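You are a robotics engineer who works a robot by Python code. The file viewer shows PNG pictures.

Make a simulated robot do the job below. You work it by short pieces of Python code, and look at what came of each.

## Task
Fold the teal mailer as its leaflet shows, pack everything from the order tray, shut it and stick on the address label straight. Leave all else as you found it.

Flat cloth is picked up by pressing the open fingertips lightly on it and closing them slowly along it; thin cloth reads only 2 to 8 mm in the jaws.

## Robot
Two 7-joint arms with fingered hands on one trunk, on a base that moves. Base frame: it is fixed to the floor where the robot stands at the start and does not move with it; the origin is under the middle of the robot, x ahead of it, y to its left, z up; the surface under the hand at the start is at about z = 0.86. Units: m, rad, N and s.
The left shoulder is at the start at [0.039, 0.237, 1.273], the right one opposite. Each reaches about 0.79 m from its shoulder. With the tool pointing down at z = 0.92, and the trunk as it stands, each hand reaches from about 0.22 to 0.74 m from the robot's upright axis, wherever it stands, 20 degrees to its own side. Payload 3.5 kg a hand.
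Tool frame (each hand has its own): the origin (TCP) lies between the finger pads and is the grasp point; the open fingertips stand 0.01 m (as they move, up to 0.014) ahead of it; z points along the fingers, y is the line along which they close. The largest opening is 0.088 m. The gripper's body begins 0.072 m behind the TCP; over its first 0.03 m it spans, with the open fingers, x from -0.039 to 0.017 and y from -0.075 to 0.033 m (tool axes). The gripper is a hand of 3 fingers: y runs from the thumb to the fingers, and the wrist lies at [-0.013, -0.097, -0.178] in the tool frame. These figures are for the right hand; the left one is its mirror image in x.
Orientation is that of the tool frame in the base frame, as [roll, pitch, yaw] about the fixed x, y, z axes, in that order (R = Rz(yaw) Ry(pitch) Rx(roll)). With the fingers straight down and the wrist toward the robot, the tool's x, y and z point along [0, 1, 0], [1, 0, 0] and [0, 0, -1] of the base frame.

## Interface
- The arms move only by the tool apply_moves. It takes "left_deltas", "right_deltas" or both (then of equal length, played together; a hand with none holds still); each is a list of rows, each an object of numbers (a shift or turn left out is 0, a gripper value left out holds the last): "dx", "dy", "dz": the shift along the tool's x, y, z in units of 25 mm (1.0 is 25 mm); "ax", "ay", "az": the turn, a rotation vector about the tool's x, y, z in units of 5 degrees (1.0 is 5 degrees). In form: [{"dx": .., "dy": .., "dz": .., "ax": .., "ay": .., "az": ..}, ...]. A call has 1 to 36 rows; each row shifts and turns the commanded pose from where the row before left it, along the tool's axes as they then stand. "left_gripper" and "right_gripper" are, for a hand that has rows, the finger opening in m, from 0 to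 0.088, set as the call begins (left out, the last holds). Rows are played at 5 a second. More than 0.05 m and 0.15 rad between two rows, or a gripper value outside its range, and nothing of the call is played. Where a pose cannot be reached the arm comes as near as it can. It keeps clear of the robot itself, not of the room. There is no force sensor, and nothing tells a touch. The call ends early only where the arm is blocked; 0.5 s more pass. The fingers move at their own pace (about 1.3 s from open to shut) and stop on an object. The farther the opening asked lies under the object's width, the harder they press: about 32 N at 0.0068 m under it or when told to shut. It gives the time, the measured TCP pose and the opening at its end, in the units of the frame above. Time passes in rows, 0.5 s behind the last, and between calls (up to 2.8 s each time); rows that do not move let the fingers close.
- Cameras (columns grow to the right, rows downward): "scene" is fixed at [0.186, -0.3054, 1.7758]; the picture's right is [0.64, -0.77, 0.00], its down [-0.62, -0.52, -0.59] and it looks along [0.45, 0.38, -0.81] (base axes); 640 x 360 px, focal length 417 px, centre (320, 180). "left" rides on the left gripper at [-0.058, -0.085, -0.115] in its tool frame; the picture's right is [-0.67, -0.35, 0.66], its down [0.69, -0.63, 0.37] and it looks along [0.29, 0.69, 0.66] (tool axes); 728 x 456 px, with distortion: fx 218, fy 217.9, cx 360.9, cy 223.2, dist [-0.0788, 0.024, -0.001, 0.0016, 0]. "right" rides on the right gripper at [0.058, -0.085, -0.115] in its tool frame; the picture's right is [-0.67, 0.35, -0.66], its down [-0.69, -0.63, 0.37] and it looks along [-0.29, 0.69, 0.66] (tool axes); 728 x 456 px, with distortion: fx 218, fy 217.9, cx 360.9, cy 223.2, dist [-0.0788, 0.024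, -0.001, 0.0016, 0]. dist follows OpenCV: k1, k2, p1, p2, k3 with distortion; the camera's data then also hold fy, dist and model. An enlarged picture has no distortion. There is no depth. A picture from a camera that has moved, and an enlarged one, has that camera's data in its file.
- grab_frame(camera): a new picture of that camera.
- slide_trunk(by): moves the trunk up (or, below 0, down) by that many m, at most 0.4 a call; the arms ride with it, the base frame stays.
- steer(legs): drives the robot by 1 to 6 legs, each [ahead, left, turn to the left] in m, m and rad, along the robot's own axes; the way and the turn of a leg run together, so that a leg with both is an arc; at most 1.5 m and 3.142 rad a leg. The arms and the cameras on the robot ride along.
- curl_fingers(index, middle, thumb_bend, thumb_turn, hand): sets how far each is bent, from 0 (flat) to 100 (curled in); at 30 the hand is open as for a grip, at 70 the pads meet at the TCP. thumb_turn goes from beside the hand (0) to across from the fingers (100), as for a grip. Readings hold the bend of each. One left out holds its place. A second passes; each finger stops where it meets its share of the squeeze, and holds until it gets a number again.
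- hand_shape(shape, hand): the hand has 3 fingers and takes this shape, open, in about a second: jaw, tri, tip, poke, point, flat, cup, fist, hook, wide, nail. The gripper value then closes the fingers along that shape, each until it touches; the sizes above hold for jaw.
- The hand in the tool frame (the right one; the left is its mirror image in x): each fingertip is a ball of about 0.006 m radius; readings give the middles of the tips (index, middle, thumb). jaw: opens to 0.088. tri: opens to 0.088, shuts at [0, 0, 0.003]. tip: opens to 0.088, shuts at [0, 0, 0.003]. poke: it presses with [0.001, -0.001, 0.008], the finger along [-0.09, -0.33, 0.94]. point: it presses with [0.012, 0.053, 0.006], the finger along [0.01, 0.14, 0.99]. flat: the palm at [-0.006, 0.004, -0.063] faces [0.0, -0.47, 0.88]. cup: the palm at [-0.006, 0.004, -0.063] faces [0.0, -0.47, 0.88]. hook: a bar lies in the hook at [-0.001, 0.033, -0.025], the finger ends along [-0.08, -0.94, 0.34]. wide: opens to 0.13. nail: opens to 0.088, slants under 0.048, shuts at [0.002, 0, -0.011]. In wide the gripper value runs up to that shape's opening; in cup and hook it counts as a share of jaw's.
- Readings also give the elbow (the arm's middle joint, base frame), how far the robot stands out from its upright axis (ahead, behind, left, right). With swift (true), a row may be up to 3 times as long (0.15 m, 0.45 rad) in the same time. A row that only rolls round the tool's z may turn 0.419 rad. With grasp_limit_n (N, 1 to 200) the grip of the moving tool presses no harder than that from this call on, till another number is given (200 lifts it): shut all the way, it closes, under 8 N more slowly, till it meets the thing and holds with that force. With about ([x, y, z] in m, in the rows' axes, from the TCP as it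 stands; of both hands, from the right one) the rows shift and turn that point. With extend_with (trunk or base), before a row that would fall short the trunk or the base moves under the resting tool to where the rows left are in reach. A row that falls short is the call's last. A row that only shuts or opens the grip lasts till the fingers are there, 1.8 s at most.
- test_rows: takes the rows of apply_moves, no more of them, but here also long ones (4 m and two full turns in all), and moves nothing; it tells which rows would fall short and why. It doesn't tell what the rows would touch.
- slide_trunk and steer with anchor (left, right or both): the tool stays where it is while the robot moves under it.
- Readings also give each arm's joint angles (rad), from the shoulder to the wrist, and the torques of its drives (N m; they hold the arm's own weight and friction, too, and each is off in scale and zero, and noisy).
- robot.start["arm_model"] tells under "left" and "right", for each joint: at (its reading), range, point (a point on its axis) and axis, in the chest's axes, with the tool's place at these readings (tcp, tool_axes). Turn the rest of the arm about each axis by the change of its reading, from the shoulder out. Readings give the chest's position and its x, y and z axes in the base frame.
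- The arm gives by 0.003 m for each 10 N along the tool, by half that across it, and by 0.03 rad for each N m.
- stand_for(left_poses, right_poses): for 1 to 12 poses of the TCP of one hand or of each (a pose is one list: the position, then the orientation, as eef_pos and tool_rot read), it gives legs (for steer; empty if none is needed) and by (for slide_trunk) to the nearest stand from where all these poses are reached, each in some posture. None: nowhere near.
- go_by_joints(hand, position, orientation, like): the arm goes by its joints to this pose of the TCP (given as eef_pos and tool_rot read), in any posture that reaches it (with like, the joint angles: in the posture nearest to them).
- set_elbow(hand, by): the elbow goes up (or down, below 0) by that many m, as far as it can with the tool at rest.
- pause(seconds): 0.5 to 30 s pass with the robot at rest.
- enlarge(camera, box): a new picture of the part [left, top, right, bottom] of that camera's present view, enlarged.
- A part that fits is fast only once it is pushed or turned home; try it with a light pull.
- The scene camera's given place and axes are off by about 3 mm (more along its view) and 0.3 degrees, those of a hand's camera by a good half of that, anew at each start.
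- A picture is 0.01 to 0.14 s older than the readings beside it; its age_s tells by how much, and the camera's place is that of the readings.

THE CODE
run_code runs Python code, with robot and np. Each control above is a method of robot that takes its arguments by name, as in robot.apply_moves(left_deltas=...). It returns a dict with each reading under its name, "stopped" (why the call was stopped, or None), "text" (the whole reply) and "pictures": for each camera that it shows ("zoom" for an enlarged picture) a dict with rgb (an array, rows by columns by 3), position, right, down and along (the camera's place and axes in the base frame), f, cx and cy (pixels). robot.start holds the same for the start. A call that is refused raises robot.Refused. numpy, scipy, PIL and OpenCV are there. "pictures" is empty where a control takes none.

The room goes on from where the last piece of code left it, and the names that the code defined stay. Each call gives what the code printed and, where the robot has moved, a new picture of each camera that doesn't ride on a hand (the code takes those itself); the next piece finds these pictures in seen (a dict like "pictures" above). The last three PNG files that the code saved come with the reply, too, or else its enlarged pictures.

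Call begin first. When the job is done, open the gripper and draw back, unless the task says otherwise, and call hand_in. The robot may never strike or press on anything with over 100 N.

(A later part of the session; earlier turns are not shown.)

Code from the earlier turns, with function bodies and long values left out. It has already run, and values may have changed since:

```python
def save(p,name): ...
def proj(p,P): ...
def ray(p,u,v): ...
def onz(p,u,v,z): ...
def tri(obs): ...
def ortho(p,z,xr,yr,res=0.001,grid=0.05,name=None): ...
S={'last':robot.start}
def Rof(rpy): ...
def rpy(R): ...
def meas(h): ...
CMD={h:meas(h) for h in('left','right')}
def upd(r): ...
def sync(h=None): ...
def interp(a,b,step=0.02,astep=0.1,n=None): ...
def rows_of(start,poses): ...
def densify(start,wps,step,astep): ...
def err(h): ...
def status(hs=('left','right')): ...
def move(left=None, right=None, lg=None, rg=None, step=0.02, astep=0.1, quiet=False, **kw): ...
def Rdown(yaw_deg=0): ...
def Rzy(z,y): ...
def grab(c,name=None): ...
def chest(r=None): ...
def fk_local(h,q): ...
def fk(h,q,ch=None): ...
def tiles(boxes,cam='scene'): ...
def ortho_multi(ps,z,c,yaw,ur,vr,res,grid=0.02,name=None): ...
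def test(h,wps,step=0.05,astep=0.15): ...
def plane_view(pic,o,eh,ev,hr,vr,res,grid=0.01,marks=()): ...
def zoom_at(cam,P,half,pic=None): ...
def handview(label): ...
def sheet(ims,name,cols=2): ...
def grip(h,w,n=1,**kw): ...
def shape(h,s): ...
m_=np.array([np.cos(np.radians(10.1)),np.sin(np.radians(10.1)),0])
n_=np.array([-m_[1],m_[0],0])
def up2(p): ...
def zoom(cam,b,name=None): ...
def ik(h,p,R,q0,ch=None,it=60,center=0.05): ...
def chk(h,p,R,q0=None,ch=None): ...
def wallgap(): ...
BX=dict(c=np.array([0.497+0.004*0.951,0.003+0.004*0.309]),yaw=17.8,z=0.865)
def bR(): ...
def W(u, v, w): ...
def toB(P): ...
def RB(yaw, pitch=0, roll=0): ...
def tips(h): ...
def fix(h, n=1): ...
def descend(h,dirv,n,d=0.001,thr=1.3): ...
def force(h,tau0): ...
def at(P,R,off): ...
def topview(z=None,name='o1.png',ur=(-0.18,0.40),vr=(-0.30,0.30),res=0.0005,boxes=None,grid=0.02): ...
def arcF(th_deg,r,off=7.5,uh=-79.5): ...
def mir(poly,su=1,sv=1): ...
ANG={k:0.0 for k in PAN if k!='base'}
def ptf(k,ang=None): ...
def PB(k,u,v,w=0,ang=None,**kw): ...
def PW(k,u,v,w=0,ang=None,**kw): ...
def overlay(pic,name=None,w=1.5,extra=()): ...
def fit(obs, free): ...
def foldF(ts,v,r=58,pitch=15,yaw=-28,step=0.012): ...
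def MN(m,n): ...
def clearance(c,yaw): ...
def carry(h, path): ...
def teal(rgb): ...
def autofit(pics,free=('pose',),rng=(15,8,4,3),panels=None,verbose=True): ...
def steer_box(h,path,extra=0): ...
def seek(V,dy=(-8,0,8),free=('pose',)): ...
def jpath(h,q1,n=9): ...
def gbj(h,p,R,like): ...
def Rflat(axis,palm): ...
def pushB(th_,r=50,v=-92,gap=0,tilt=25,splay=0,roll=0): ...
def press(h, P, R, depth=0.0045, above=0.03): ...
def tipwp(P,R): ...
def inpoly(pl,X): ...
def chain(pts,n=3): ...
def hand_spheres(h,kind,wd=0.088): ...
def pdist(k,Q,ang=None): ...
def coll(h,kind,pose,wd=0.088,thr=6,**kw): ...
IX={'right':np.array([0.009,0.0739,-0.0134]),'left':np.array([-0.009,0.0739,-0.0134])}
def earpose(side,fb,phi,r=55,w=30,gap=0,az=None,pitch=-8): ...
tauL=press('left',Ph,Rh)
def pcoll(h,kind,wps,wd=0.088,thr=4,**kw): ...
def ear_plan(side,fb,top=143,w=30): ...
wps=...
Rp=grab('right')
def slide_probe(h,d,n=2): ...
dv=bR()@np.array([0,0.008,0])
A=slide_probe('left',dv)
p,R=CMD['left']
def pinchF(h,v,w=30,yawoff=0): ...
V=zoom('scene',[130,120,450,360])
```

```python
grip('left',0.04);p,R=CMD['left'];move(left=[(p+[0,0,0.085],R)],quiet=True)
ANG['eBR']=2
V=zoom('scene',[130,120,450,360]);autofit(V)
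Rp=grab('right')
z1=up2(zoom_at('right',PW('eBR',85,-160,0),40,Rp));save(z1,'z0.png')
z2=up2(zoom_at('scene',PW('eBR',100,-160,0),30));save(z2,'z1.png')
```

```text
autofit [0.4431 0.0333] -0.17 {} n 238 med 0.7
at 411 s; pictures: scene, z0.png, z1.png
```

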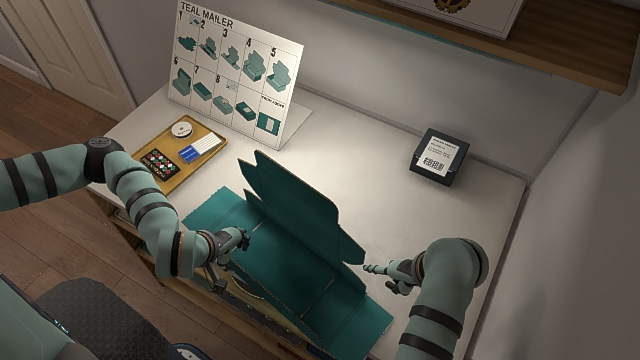

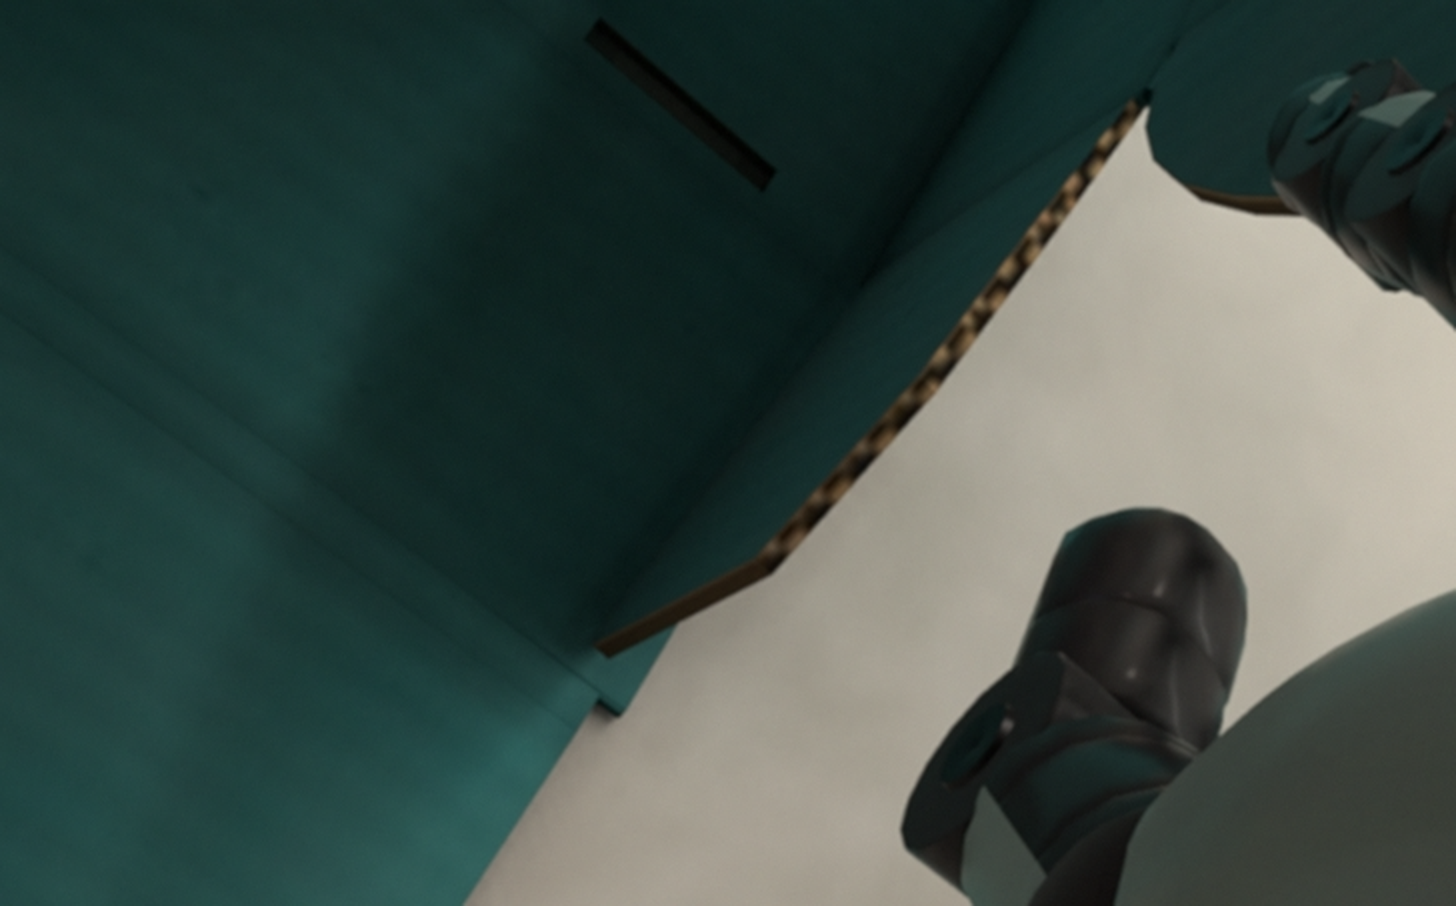

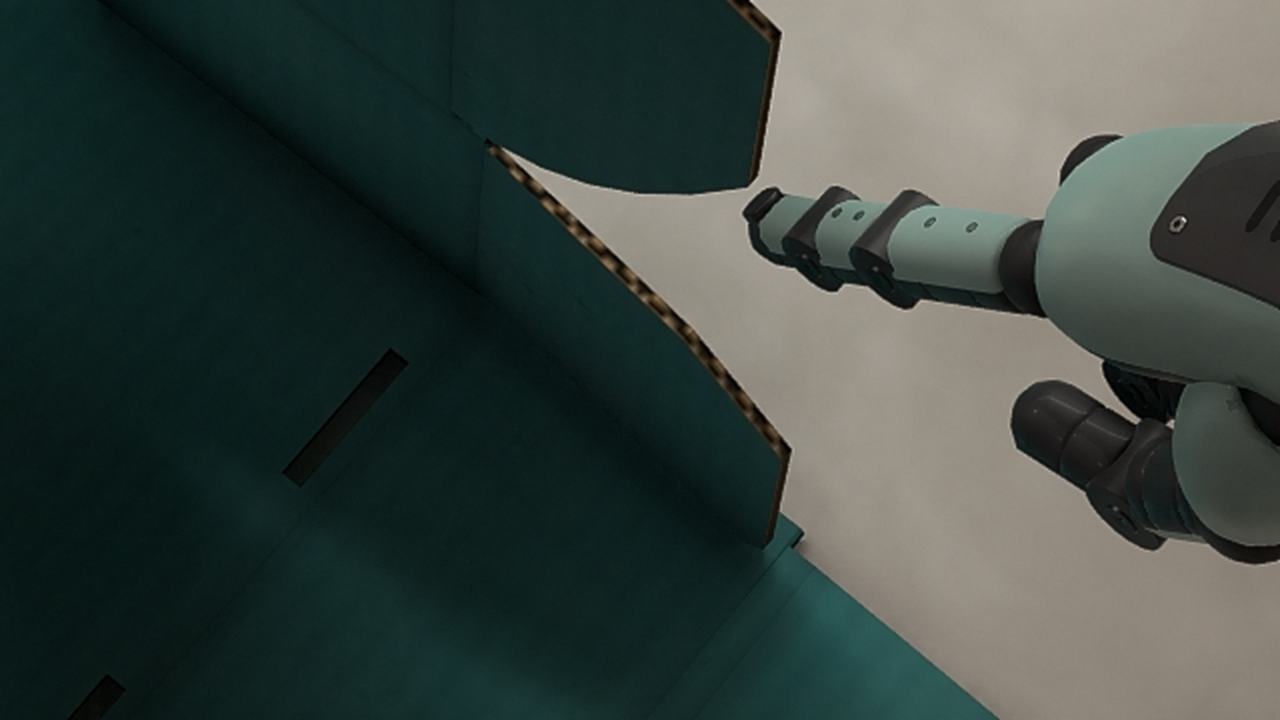

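```python
shape('left','wide');upd(robot.pause(seconds=0.6));sync('left');tl=np.array(S['last']['left_fingertips']);print(tl,S['last']['left_width'])
def hold(h,u,v,az,depth=0.006):
    t=np.array(S['last'][h+'_fingertips']);fz=max(t[0,2],t[1,2]);fy=t[:2,1].mean()
    pitch=np.degrees(np.arctan2(fz-t[2,2],fy-t[2,1]))+0.4
    R=RB(az,pitch);low=(t@R.T)[:,2].min()
    P=W(u,v,7.0)-[0,0,low]
    wps=[(P+[0,0,0.12],R),(P+[0,0,0.012],R)];tx=test(h,wps+[(P,R)])
    if 'every row' not in tx: print(tx);return None
    cur=CMD[h][0]
    if cur[2]<P[2]+0.10: move(**{h:[([cur[0],cur[1],P[2]+0.11],None)]},quiet=True)
    move(**{h:wps},quiet=True);fix(h)
    tau=np.array(S['last'][h+'_joint torques'])
    move(**{h:[(P-[0,0,depth],R)]},step=0.005,quiet=True)
    print('hold',h,'force',np.round(force(h,tau),1),'tips',np.round(toB(tips(h)),1).tolist(),'m',np.round(tips(h)@m_,3),'err',np.round(err(h)[0],1));return tau
tauL=hold('left',3,25,-82)
Lp=grab('left');overlay(Lp,'l.png');
```

```text
[[-0.0052  0.07   -0.0125]
 [ 0.0095  0.0714 -0.0119]
 [-0.0002 -0.0711 -0.0124]] 0.1296
hold left force [0.7 1.8 7.9] tips [[8.1, -43.4, 6.9], [23.4, -43.6, 6.3], [-6.2, 97.1, 5.2]] m [0.442 0.457 0.453] err [0.7 1.5 4.3]
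at 420 s; pictures: scene, l.png
```

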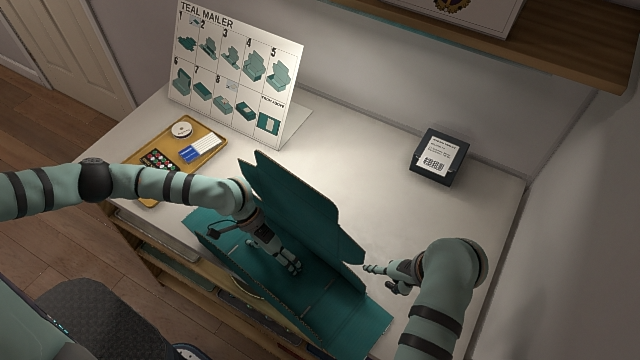

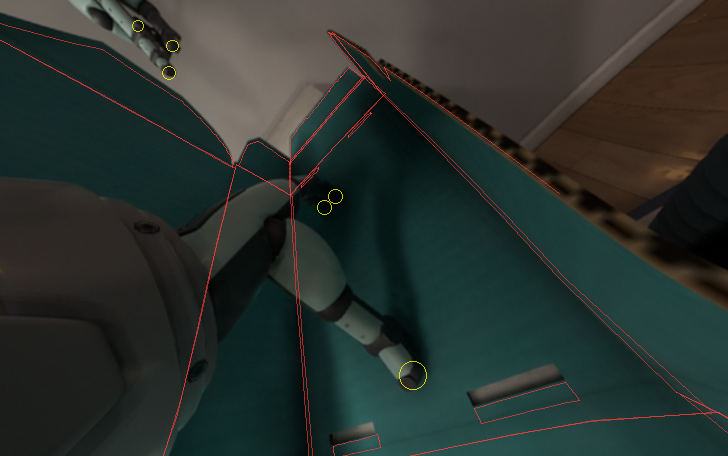

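```python
move(left=[(CMD['left'][0]+[0,0,-0.003],None)],quiet=True);print(force('left',tauL))
def ear_plan(side,fb,w=15,r0=62):
    if fb=='B': tab=np.array([(0,100),(30,85),(60,75),(90,72),(120,72),(150,76)]);pit=-17
    else: tab=np.array([(0,55),(30,60),(60,65),(90,75),(120,85),(150,94)]);pit=-14
    return lambda ph,**k:earpose(side,fb,ph,r=k.pop('r',r0),az=np.interp(ph,tab[:,0],tab[:,1]),pitch=pit,w=k.pop('w',w+min(ph,30)/10),**k)
ANG['B']=91
f=ear_plan(-1,'B')
app=[f(0,r=115,gap=12,w=110),f(0,r=100,gap=12),f(0,gap=8)]
print(test('right',app+[f(p) for p in(0,30,60,90,120,143)]));pcoll('right','idx',app)
move(right=app[:2]);fix('right');move(right=app[2:],step=0.01);print(wallgap())
move(right=[f(p) for p in(5,20,35,50)],step=0.008,astep=0.08)
print(np.round(toB(tips('right')[0]),1),force('left',tauL))
ANG['eBR']=50
V=zoom('scene',[200,170,420,360]);overlay(V,'z0.png');Rp=grab('right');overlay(Rp,'r.png');
```

```text
[ 2.609   1.6561 13.0257]
every row is in reach
right fingertips at the last pose, as now bent (base frame): [[0.477, -0.028, 0.886], [0.476, -0.108, 0.937], [0.465, -0.081, 0.903]]
right pos [ 0.56   -0.2576  0.8902] err mm [-2.3  1.4  3.6] deg [ 0.   0.  -0.1] w 0.0409 q [ 0.93  0.87 -0.51  0.65  2.01 -1.93 -1.22] t 422.4
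right pos [ 0.5605 -0.2205  0.8852] err mm [ 2.1  0.4 -1.4] deg [-0.  -0.1  0.5] w 0.0409 q [ 0.89  0.86 -0.52  0.8   2.   -1.9  -1.11] t 424.4
0.1362086424229481
right pos [ 0.4725 -0.206   0.886 ] err mm [ 0.4  1.3 -2.5] deg [-0.2 -0.3  0.2] w 0.0427 q [ 0.49  1.12 -0.44  1.5   1.95 -1.61 -0.56] t 427.8
[  37.5 -151.3   22.6] [ 0.3973 -0.1324 14.5091]
at 428 s; pictures: scene, z0.png, r.png
```

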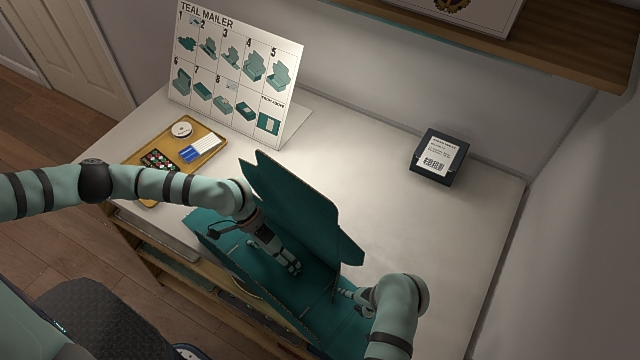

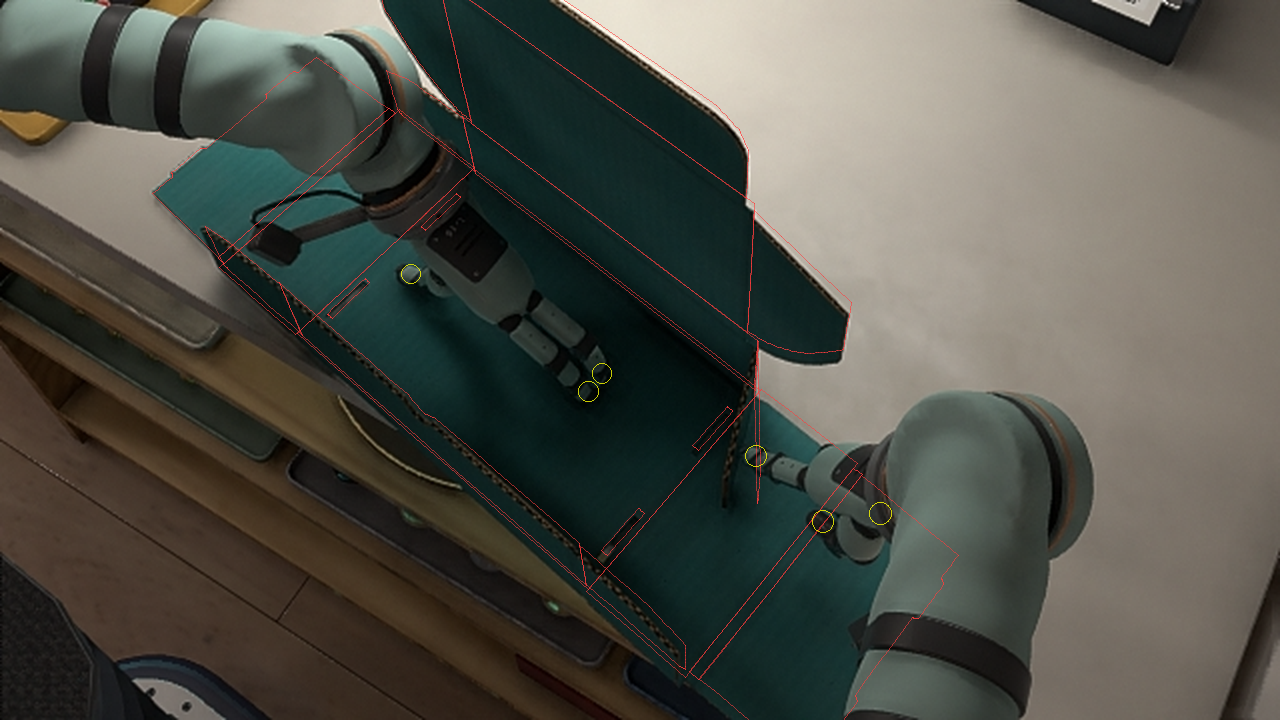

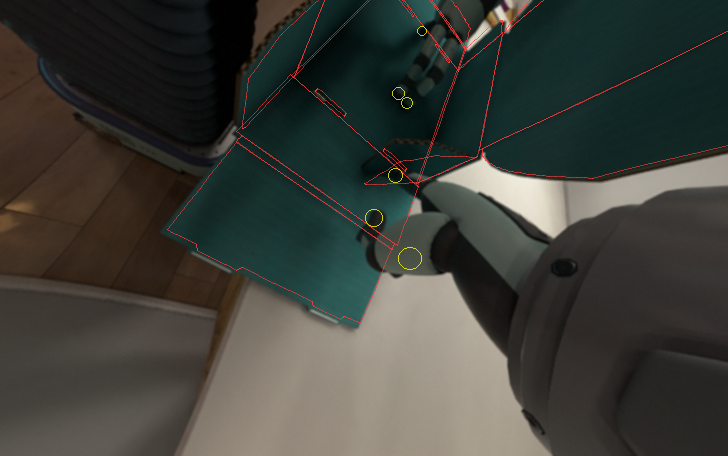

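```python
print(S['last']['right_fingertips'],S['last']['right_bend'])
IX['right']=np.array(S['last']['right_fingertips'][0])
move(right=[f(p,r=61) for p in(70,85,100,115,130,142)],step=0.008,astep=0.08)
print(np.round(toB(tips('right')[0]),1),S['last']['right_fingertips'][0],force('left',tauL))
ANG['eBR']=142
V=zoom('scene',[200,170,420,360]);overlay(V,'z0.png');Rp=grab('right');overlay(Rp,'r.png');
```

```text
[[0.0103, 0.084, -0.025], [-0.0083, -0.0067, -0.0483], [0.0094, 0.0256, -0.0222]] [0.0, 100.0, 99.0, 94.0]
right pos [ 0.4648 -0.1307  0.8792] err mm [-0.2 -0.1 -1.2] deg [-0.1 -0.   0.6] w 0.0493 q [ 0.55  1.04 -0.54  1.63  1.82 -1.56 -0.31] t 431.8
[ 27.4 -67.2  22.9] [0.019, 0.089, -0.0339] [ 1.898   1.7558 16.3   ]
at 432 s; pictures: scene, z0.png, r.png
```

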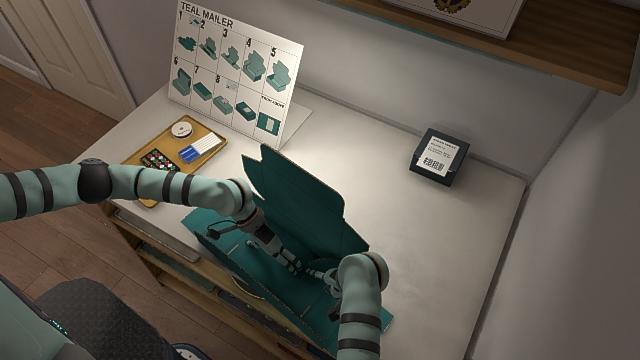

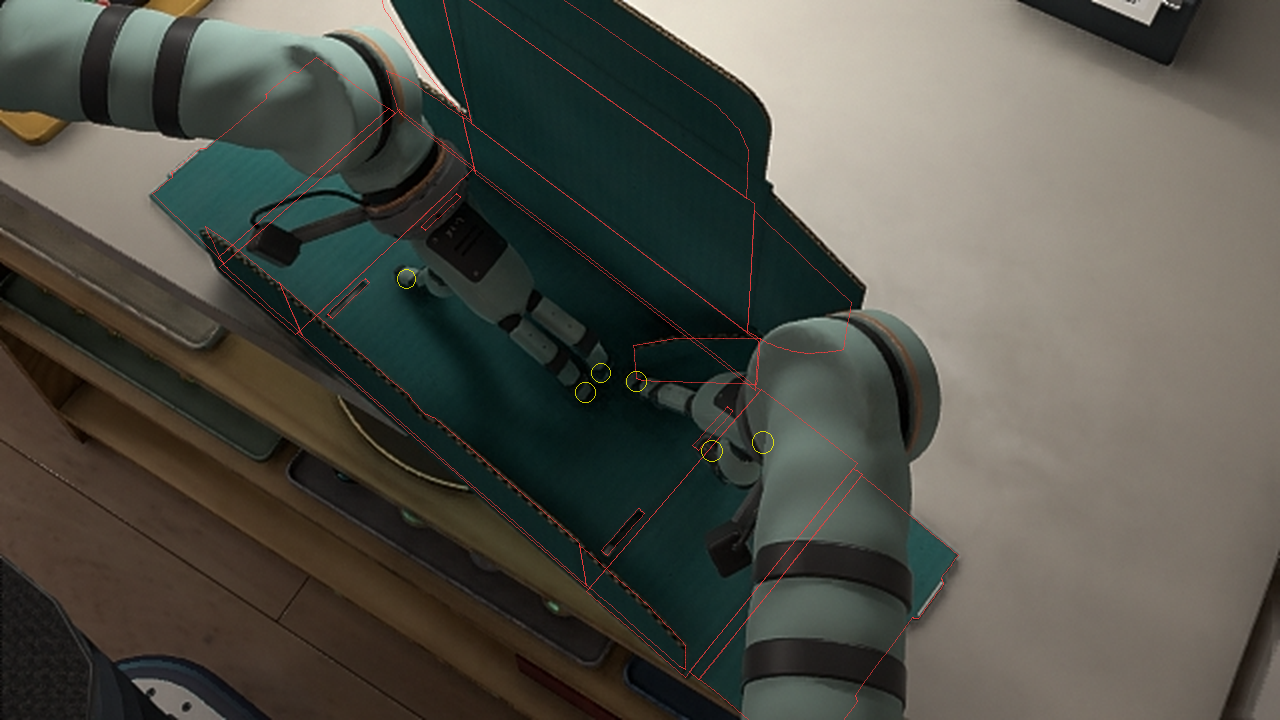

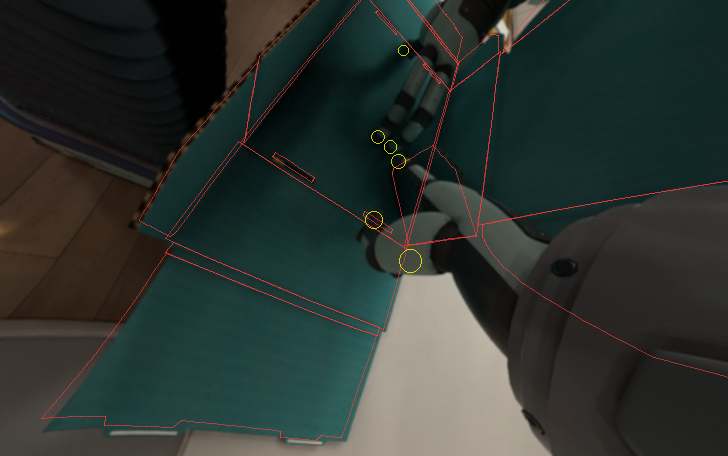

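```python
move(right=[f(p,r=60) for p in(149,155)],step=0.006,astep=0.08)
print(np.round(toB(tips('right')[0]),1),S['last']['right_fingertips'][0])
V=zoom('scene',[240,190,400,320]);overlay(V,'z1.png')
move(right=[f(p,r=60) for p in(140,120,100,80,70)]+[f(65,r=60,gap=20,w=60),f(65,r=60,gap=30,w=110)],step=0.01,astep=0.08)
print(S['last']['right_fingertips'][0])
ANG['eBR']=90
V=zoom('scene',[200,170,420,360]);overlay(V,'z0.png');Rp=grab('right');overlay(Rp,'r.png');
```

```text
right pos [ 0.4779 -0.1233  0.8796] err mm [-0.1 -0.2 -1. ] deg [0.5 0.  1.4] w 0.0512 q [ 0.59  1.   -0.56  1.57  1.84 -1.58 -0.34] t 433.1
[ 34.7 -58.5  27.7] [0.0219, 0.0886, -0.0372]
right pos [ 0.4681 -0.2333  0.9717] err mm [ 0.7  0.  -0.8] deg [ 0.1 -0.   0. ] w 0.0579 q [ 0.55  1.32 -0.42  1.57  2.17 -1.69 -0.44] t 438.4
[0.0189, 0.094, -0.0486]
at 438 s; pictures: scene, z1.png, z0.png, r.png
```

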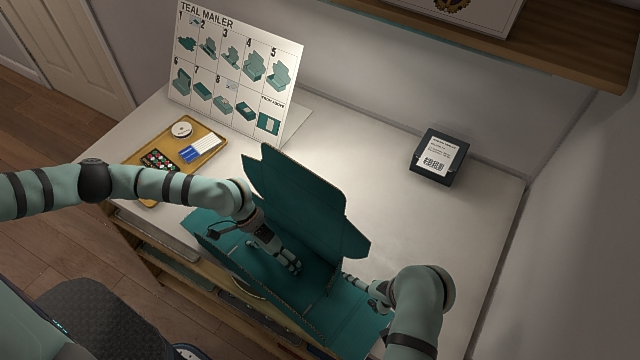

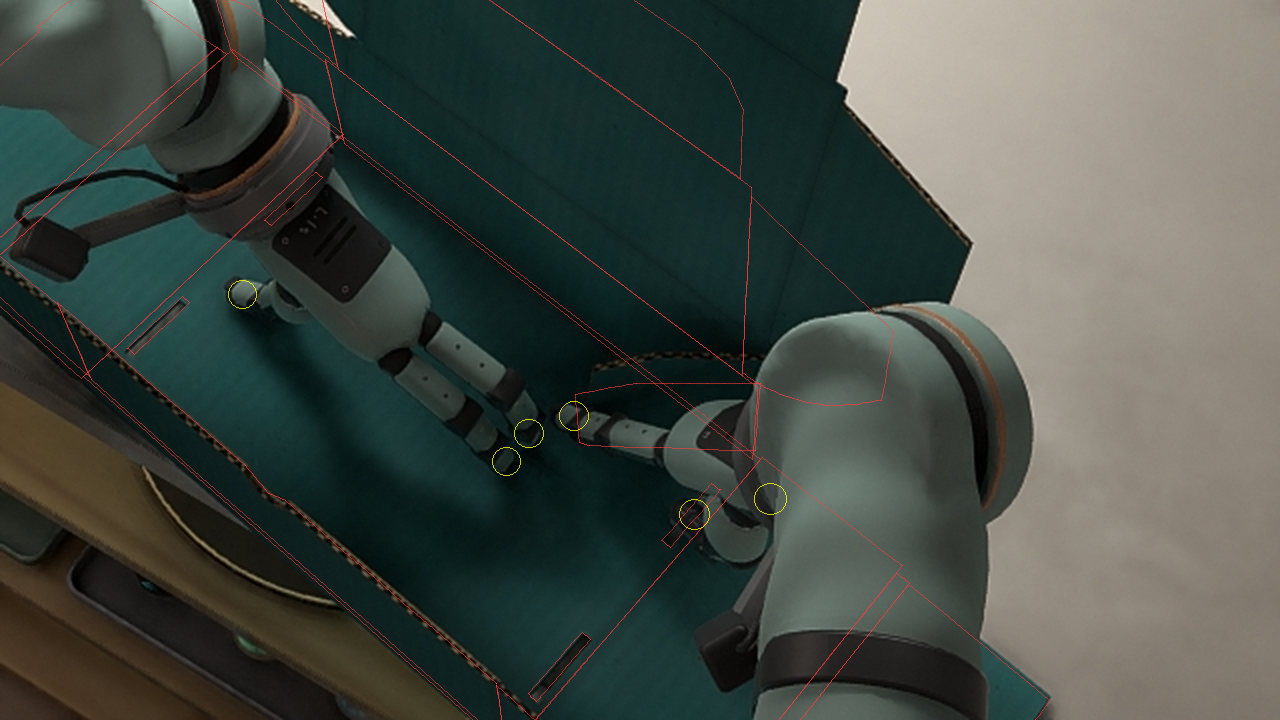

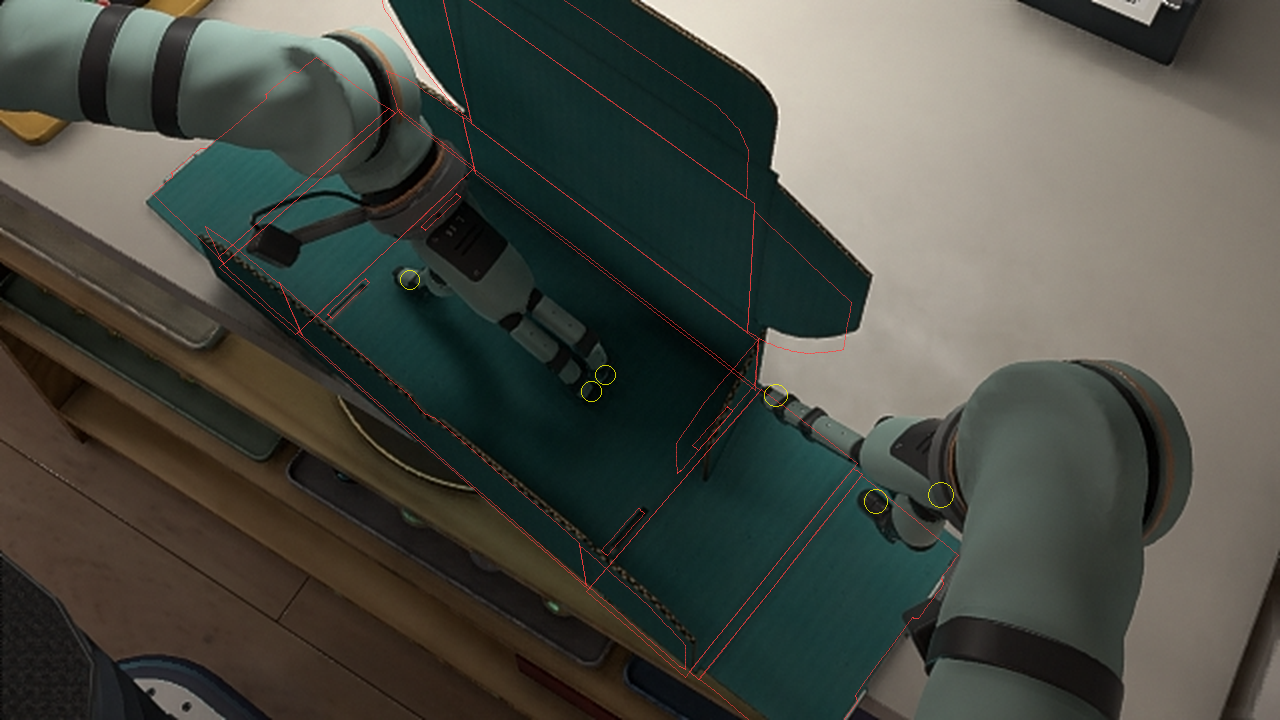

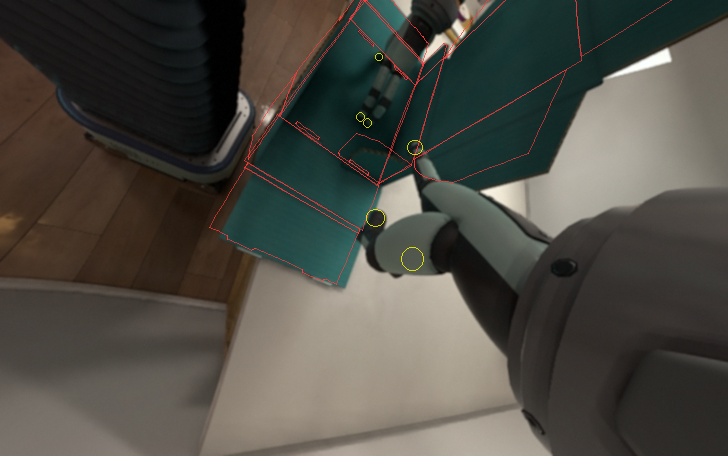

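```python
autofit(V)
fit([(V,872,275,'dR',(275,-175,0)),(V,706,480,'eBR',(85,-194,0)),(V,714,420,'eBR',(133,-194,0)),(V,694,638,'eFR',(-133,-194,0))],['B','lid','eBR','F'])
shape('right','flat');upd(robot.pause(seconds=0.8));sync('right');tr=np.array(S['last']['right_fingertips']);print(tr)
def earflat(side,fb,phi,az,r=60,w=17,gap=0,pitch=-15,lead=1):
    k='e'+fb+('L' if side>0 else 'R');h='left' if side>0 else 'right'
    t=np.array(S['last'][h+'_fingertips'])[:2];R=RB(-side*az,pitch)
    ang=dict(ANG);ang[k]=phi;Rk,_=ptf(k,ang);nrm=bR()@Rk[:,2]
    P=W(*PB(k,(79+w)*(1 if fb=='B' else -1),side*(120+r),-(7.5+gap),**{k:phi}))
    mid=t.mean(0);ex=((t-mid)@R.T@nrm).max()
    return at(P-nrm*ex,R,mid)
ANG['B']=87
q=S['last']['right_joint angles']
for phi,az in((70,72),(90,68),(120,60),(145,50),(167,42)):
    ps=earflat(-1,'B',phi,az,r=56);print(phi,coll('right','flat',ps,eBR=phi),np.round(toB(ps[0]+tr@ps[1].T),0).tolist(),end=' ');q=chk('right',*ps,q)
```

```text
autofit [0.4443 0.0341] 1.39 {} n 204 med 0.43
fit [0.4443 0.0341] 1.39 {'B': np.float64(79.8), 'lid': np.float64(12.2), 'eBR': np.float64(78.9), 'F': np.float64(90.6)} res mm [1.7 6.2 4.2 0.3]
[[ 0.0103  0.0806 -0.0211]
 [-0.0086  0.0893 -0.0154]
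 [ 0.0344  0.0482 -0.0388]]
70 ['index-eBR:4'] [[21.0, -150.0, 23.0], [41.0, -149.0, 16.0], [-10.0, -167.0, 49.0]] right q [ 0.42  1.15 -0.43  1.59  1.94 -1.52 -0.48] err 0.0 0.0 margin 0.92 elbow [ 0.182 -0.337  1.109]
90 ['index-eBR:4', 'middle-eBR:3'] [[14.0, -127.0, 24.0], [34.0, -128.0, 16.0], [-18.0, -143.0, 49.0]] right q [ 0.4   1.18 -0.46  1.7   1.87 -1.44 -0.33] err 0.0 0.0 margin 0.81 elbow [ 0.176 -0.341  1.112]
120 ['middle-eBR:2'] [[16.0, -100.0, 24.0], [36.0, -103.0, 16.0], [-18.0, -111.0, 49.0]] right q [ 0.42  1.2  -0.54  1.82  1.75 -1.35 -0.08] err 0.0 0.0 margin 0.69 elbow [ 0.178 -0.342  1.117]
145 ['middle-eBR:2'] [[27.0, -78.0, 23.0], [46.0, -85.0, 15.0], [-8.0, -83.0, 49.0]] right q [ 0.48  1.2  -0.64  1.9   1.61 -1.29  0.22] err 0.0 0.0 margin 0.61 elbow [ 0.188 -0.339  1.121]
167 ['middle-eBR:2'] [[44.0, -64.0, 22.0], [61.0, -74.0, 15.0], [8.0, -64.0, 48.0]] right q [ 0.56  1.18 -0.73  1.92  1.51 -1.28  0.46] err 0.0 0.0 margin 0.59 elbow [ 0.203 -0.331  1.122]
at 440 s; pictures: scene
```

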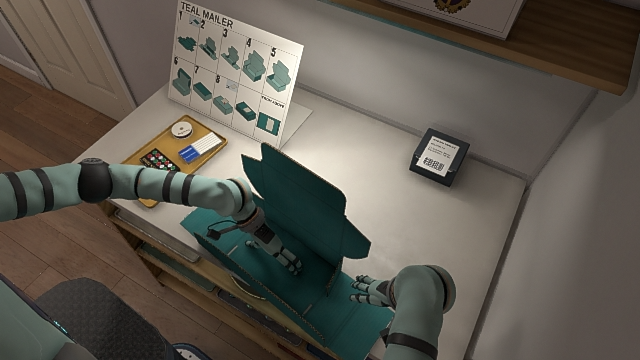

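```python
ANG['lid']=0;ANG['B']=86;ANG['eBR']=76
azB=lambda p:np.interp(p,[0,30,70,90,120,145,170],[100,85,72,68,60,52,45])
g=lambda p,**k:earflat(-1,'B',p,azB(p),r=k.pop('r',np.interp(p,[0,60,100,170],[60,58,62,64])),**k)
app=[g(70,gap=25,w=70),g(70,gap=12)]
fw=[g(p) for p in(80,95,110,125,140,152,163)]
print(test('right',app+fw));pcoll('right','flat',app)
move(right=app);fix('right')
move(right=fw,step=0.008,astep=0.08)
print(np.round(toB(tips('right')),1),S['last']['right_fingertips'])
ANG['eBR']=163;V=zoom('scene',[240,190,400,320]);overlay(V,'z1.png')
move(right=[g(p) for p in(150,130,110,95,82)]+[g(80,gap=15),g(78,gap=30,w=90)],step=0.01,astep=0.08)
ANG['eBR']=90
V=zoom('scene',[200,170,420,360]);overlay(V,'z0.png');
```

```text
every row is in reach
right fingertips at the last pose, as now bent (base frame): [[0.483, -0.023, 0.884], [0.501, -0.031, 0.877], [0.447, -0.028, 0.91]]
right pos [ 0.4554 -0.2079  0.8873] err mm [-1.5  2.1  0.2] deg [-0.2 -0.1  0.5] w 0.0 q [ 0.41  1.17 -0.41  1.58  1.96 -1.53 -0.51] t 441.6
right pos [ 0.4353 -0.0954  0.8829] err mm [-0.4 -1.7 -3.2] deg [-0.2  0.1 -0.1] w 0.0 q [ 0.46  1.09 -0.56  1.9   1.55 -1.42  0.34] t 446.8
[[ 37.3 -61.4  19.6]
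 [ 53.2 -72.4   8.8]
 [  1.  -65.3  45.5]] [[0.0103, 0.0806, -0.0211], [-0.0089, 0.0862, -0.0114], [0.0341, 0.0471, -0.0389]]
right pos [ 0.4612 -0.2197  0.9614] err mm [ 3.  -1.  -0.3] deg [-0.1  0.1  0.2] w 0.0 q [ 0.49  1.31 -0.39  1.62  2.13 -1.62 -0.41] t 451.8
at 452 s; pictures: scene, z1.png, z0.png
```

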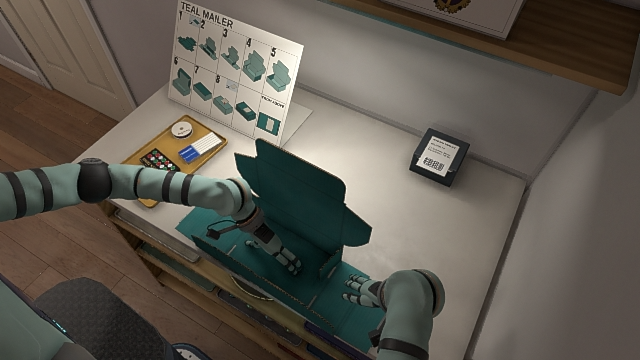

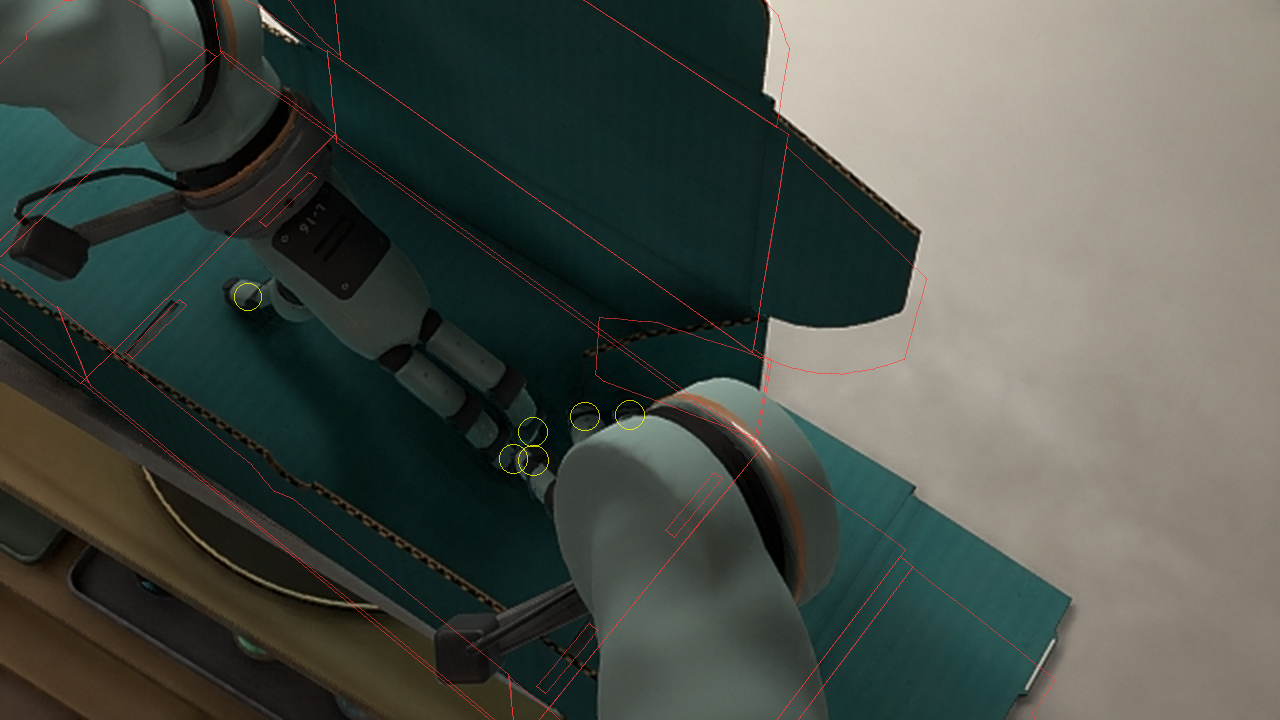

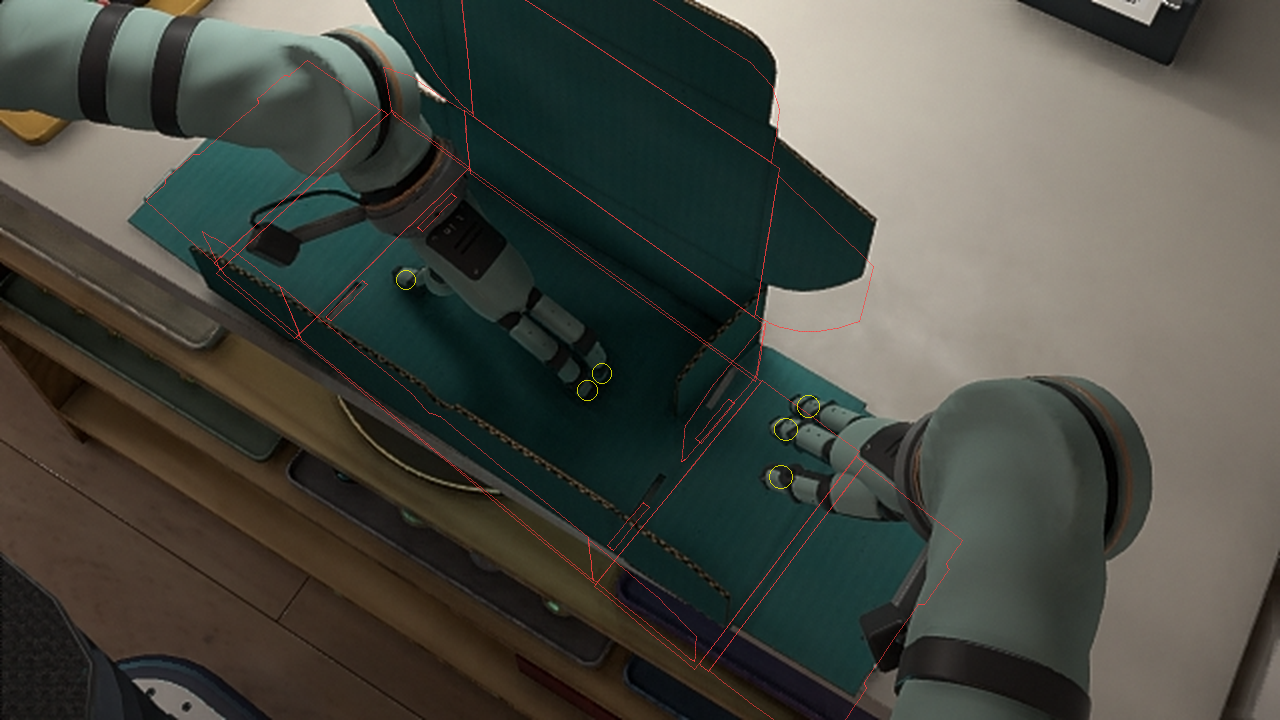

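```python
BX['yaw']+=6;seek(V)
fit([(V,876,219,'dR',(275,-175,0)),(V,678,381,'eBR',(133,-194,0)),(V,727,597,'eFR',(-133,-194,0)),(V,191,247,'eFL',(-133,194,0))],['lid','eBR','F'])
overlay(V,'z0.png');print(np.round(toB(tips('left')),1),force('left',tauL))
azF=lambda p:np.interp(p,[0,30,60,90,120,160],[40,52,66,82,98,115])
gF=lambda p,**k:earflat(-1,'F',p,azF(p),r=k.pop('r',np.interp(p,[0,60,100,170],[54,56,58,60])),**k)
q=S['last']['right_joint angles'];tr=np.array(S['last']['right_fingertips'])
for phi in(0,30,60,90,120,150):
    ps=gF(phi);print(phi,coll('right','flat',ps,eFR=phi),np.round(toB(ps[0]+tr@ps[1].T),0).tolist(),end=' ');q=chk('right',*ps,q)
```

```text
autofit [0.4541 0.0433] 7.11 {} n 194 med 0.49
fit [0.4541 0.0433] 7.11 {'lid': np.float64(2.3), 'eBR': np.float64(98.8), 'F': np.float64(89.0)} res mm [3.7 2.8 2.4 2.5]
[[ -8.9 -52.8   6.8]
 [  5.3 -53.7   5.9]
 [ -9.1  88.7   3.4]] [ 2.8124  3.0913 16.2918]
0 ['middle-eFR:3'] [[-105.0, -169.0, 20.0], [-87.0, -179.0, 13.0], [-141.0, -168.0, 46.0]] right q [-0.18  1.55 -0.27  2.12  1.59 -0.9   0.03] err 0.0 0.0 margin 0.39 elbow [ 0.079 -0.386  1.204]
30 ['middle-eFR:2', 'middle-SR:6'] [[-74.0, -171.0, 21.0], [-54.0, -178.0, 14.0], [-110.0, -178.0, 47.0]] right q [ 0.07  1.44 -0.38  1.93  1.82 -1.1  -0.28] err 0.0 0.0 margin 0.58 elbow [ 0.109 -0.378  1.173]
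60 ['middle-eFR:2'] [[-47.0, -157.0, 21.0], [-26.0, -159.0, 14.0], [-80.0, -173.0, 47.0]] right q [ 0.29  1.28 -0.44  1.75  1.94 -1.37 -0.49] err 0.0 0.0 margin 0.77 elbow [ 0.149 -0.357  1.133]
90 ['middle-eFR:2'] [[-32.0, -131.0, 21.0], [-12.0, -128.0, 15.0], [-59.0, -155.0, 47.0]] right q [ 0.49  1.14 -0.53  1.6   2.01 -1.58 -0.67] err 0.0 0.0 margin 0.85 elbow [ 0.194 -0.328  1.113]
120 ['index-eFR:4', 'middle-eFR:3'] [[-34.0, -102.0, 21.0], [-15.0, -93.0, 14.0], [-54.0, -133.0, 47.0]] right q [ 0.65  1.06 -0.65  1.51  2.08 -1.69 -0.83] err 0.0 0.0 margin 0.78 elbow [ 0.23  -0.303  1.111]
150 ['index-eFR:4'] [[-48.0, -81.0, 21.0], [-32.0, -67.0, 14.0], [-60.0, -115.0, 47.0]] right q [ 0.75  1.03 -0.77  1.51  2.12 -1.73 -0.95] err 0.0 0.0 margin 0.74 elbow [ 0.25  -0.289  1.117]
at 452 s; pictures: z0.png
```

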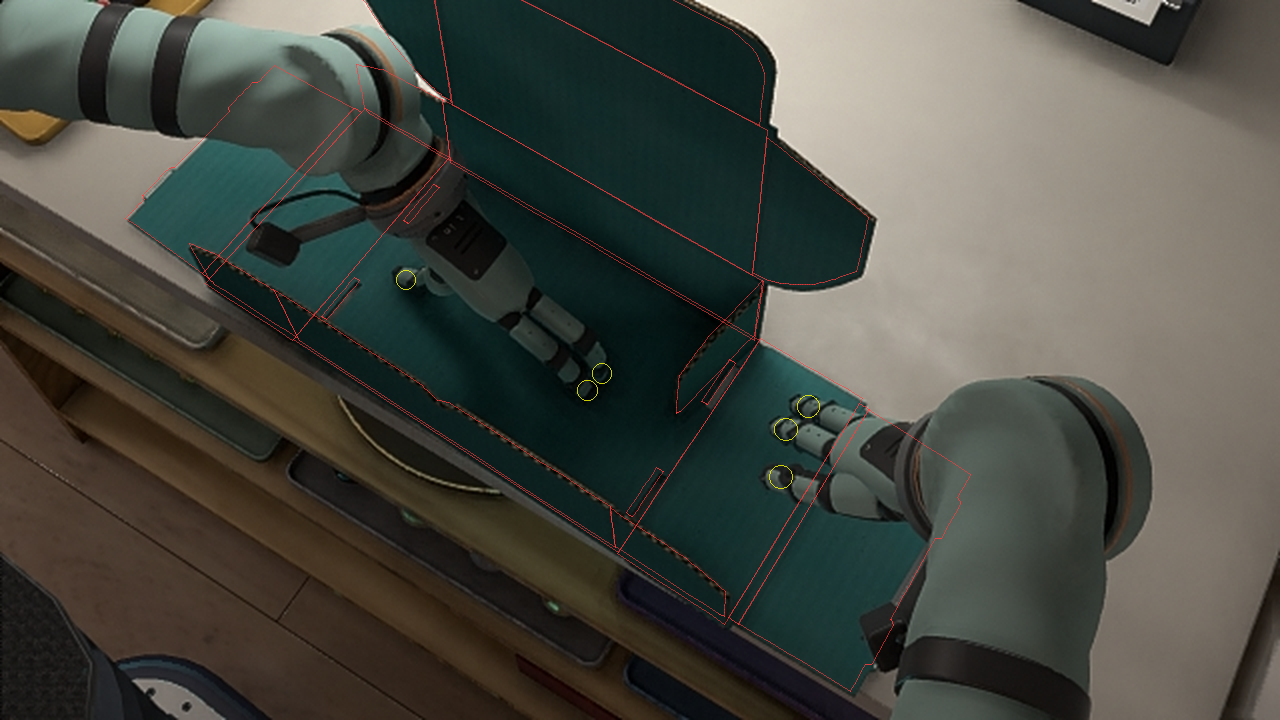

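```python
app=[gF(0,gap=20,w=110,r=90),gF(0,gap=18,w=40,r=60),gF(0,gap=10)]
print(test('right',app+[gF(p) for p in(0,30,60,90,120,150)]));pcoll('right','flat',app)
move(right=app[:2]);fix('right');print(wallgap())
move(right=app[2:]+[gF(p,w=17+min(p,30)/10) for p in(0,15,30,45,60,80)],step=0.008,astep=0.08)
print(np.round(toB(tips('right')),1),force('left',tauL))
ANG['eFR']=80
V=zoom('scene',[200,170,420,360]);overlay(V,'z0.png');
```

```text
every row is in reach
right fingertips at the last pose, as now bent (base frame): [[0.418, -0.043, 0.882], [0.432, -0.029, 0.875], [0.41, -0.079, 0.909]]
right pos [ 0.3057 -0.2127  0.9074] err mm [1.2 0.5 1.5] deg [-0.2  0.1 -0.1] w 0.0 q [-0.42  1.49  0.04  2.18  1.65 -1.02  0.02] t 454.6
0.03777729976125295
right pos [ 0.4377 -0.1873  0.8843] err mm [ 0.1 -2.5 -3.1] deg [-0.1 -0.2  0.2] w 0.0 q [ 0.41  1.16 -0.45  1.64  1.98 -1.55 -0.61] t 460.0
[[ -35.9 -143.3   21.2]
 [ -15.9 -142.1   13.3]
 [ -65.4 -164.9   47. ]] [ 3.749   2.5807 16.3568]
at 460 s; pictures: scene, z0.png
```

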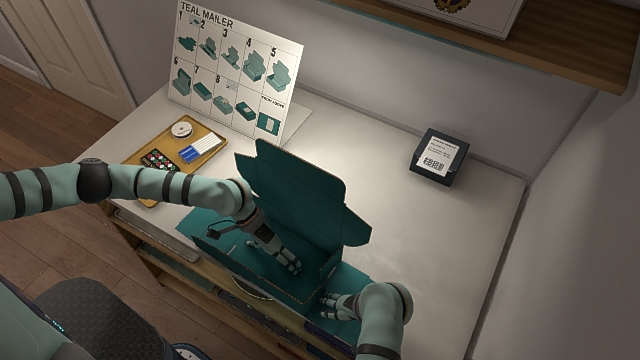

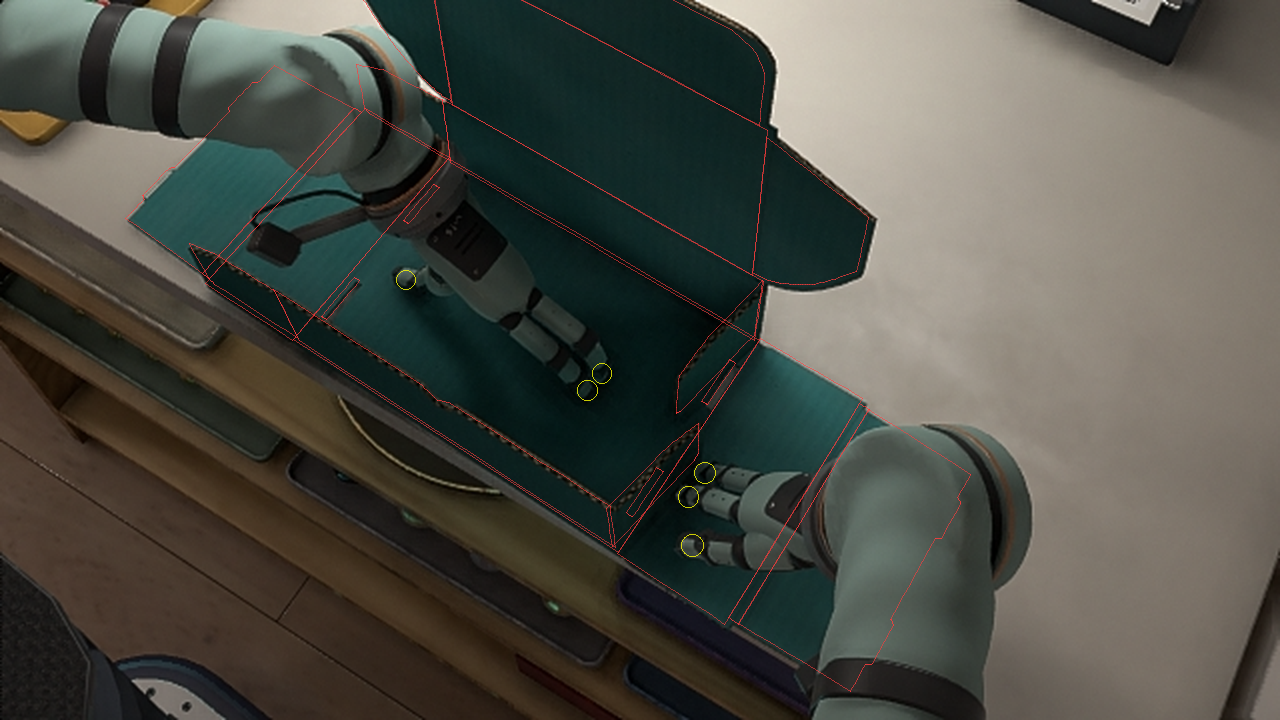

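```python
move(right=[gF(p,w=23) for p in(95,110,125,137,146)],step=0.008,astep=0.08)
print(np.round(toB(tips('right')),1),force('left',tauL))
ANG['eFR']=146;V=zoom('scene',[240,220,400,340]);overlay(V,'z1.png')
move(right=[gF(p,w=23) for p in(135,120,100,85)]+[gF(80,gap=15,w=30),gF(78,gap=35,w=100)],step=0.01,astep=0.08)
ANG['eFR']=90
V=zoom('scene',[200,170,420,360]);overlay(V,'z0.png');
```

```text
right pos [ 0.4677 -0.1173  0.8895] err mm [ 2.4 -2.7 -1.2] deg [ 0.3  0.1 -0.2] w 0.0808 q [ 0.67  0.98 -0.6   1.52  2.1  -1.87 -0.87] t 463.1
[[ -40.3  -87.1   24.4]
 [ -25.4  -79.2   15.6]
 [ -56.5 -119.6   52.7]] [ 1.536   2.2154 14.5329]
right pos [ 0.4313 -0.2176  0.9687] err mm [-0.  -2.1 -2.1] deg [0.2 0.  0.2] w 0.0 q [ 0.42  1.38 -0.37  1.72  2.23 -1.63 -0.56] t 467.6
at 468 s; pictures: scene, z1.png, z0.png
```

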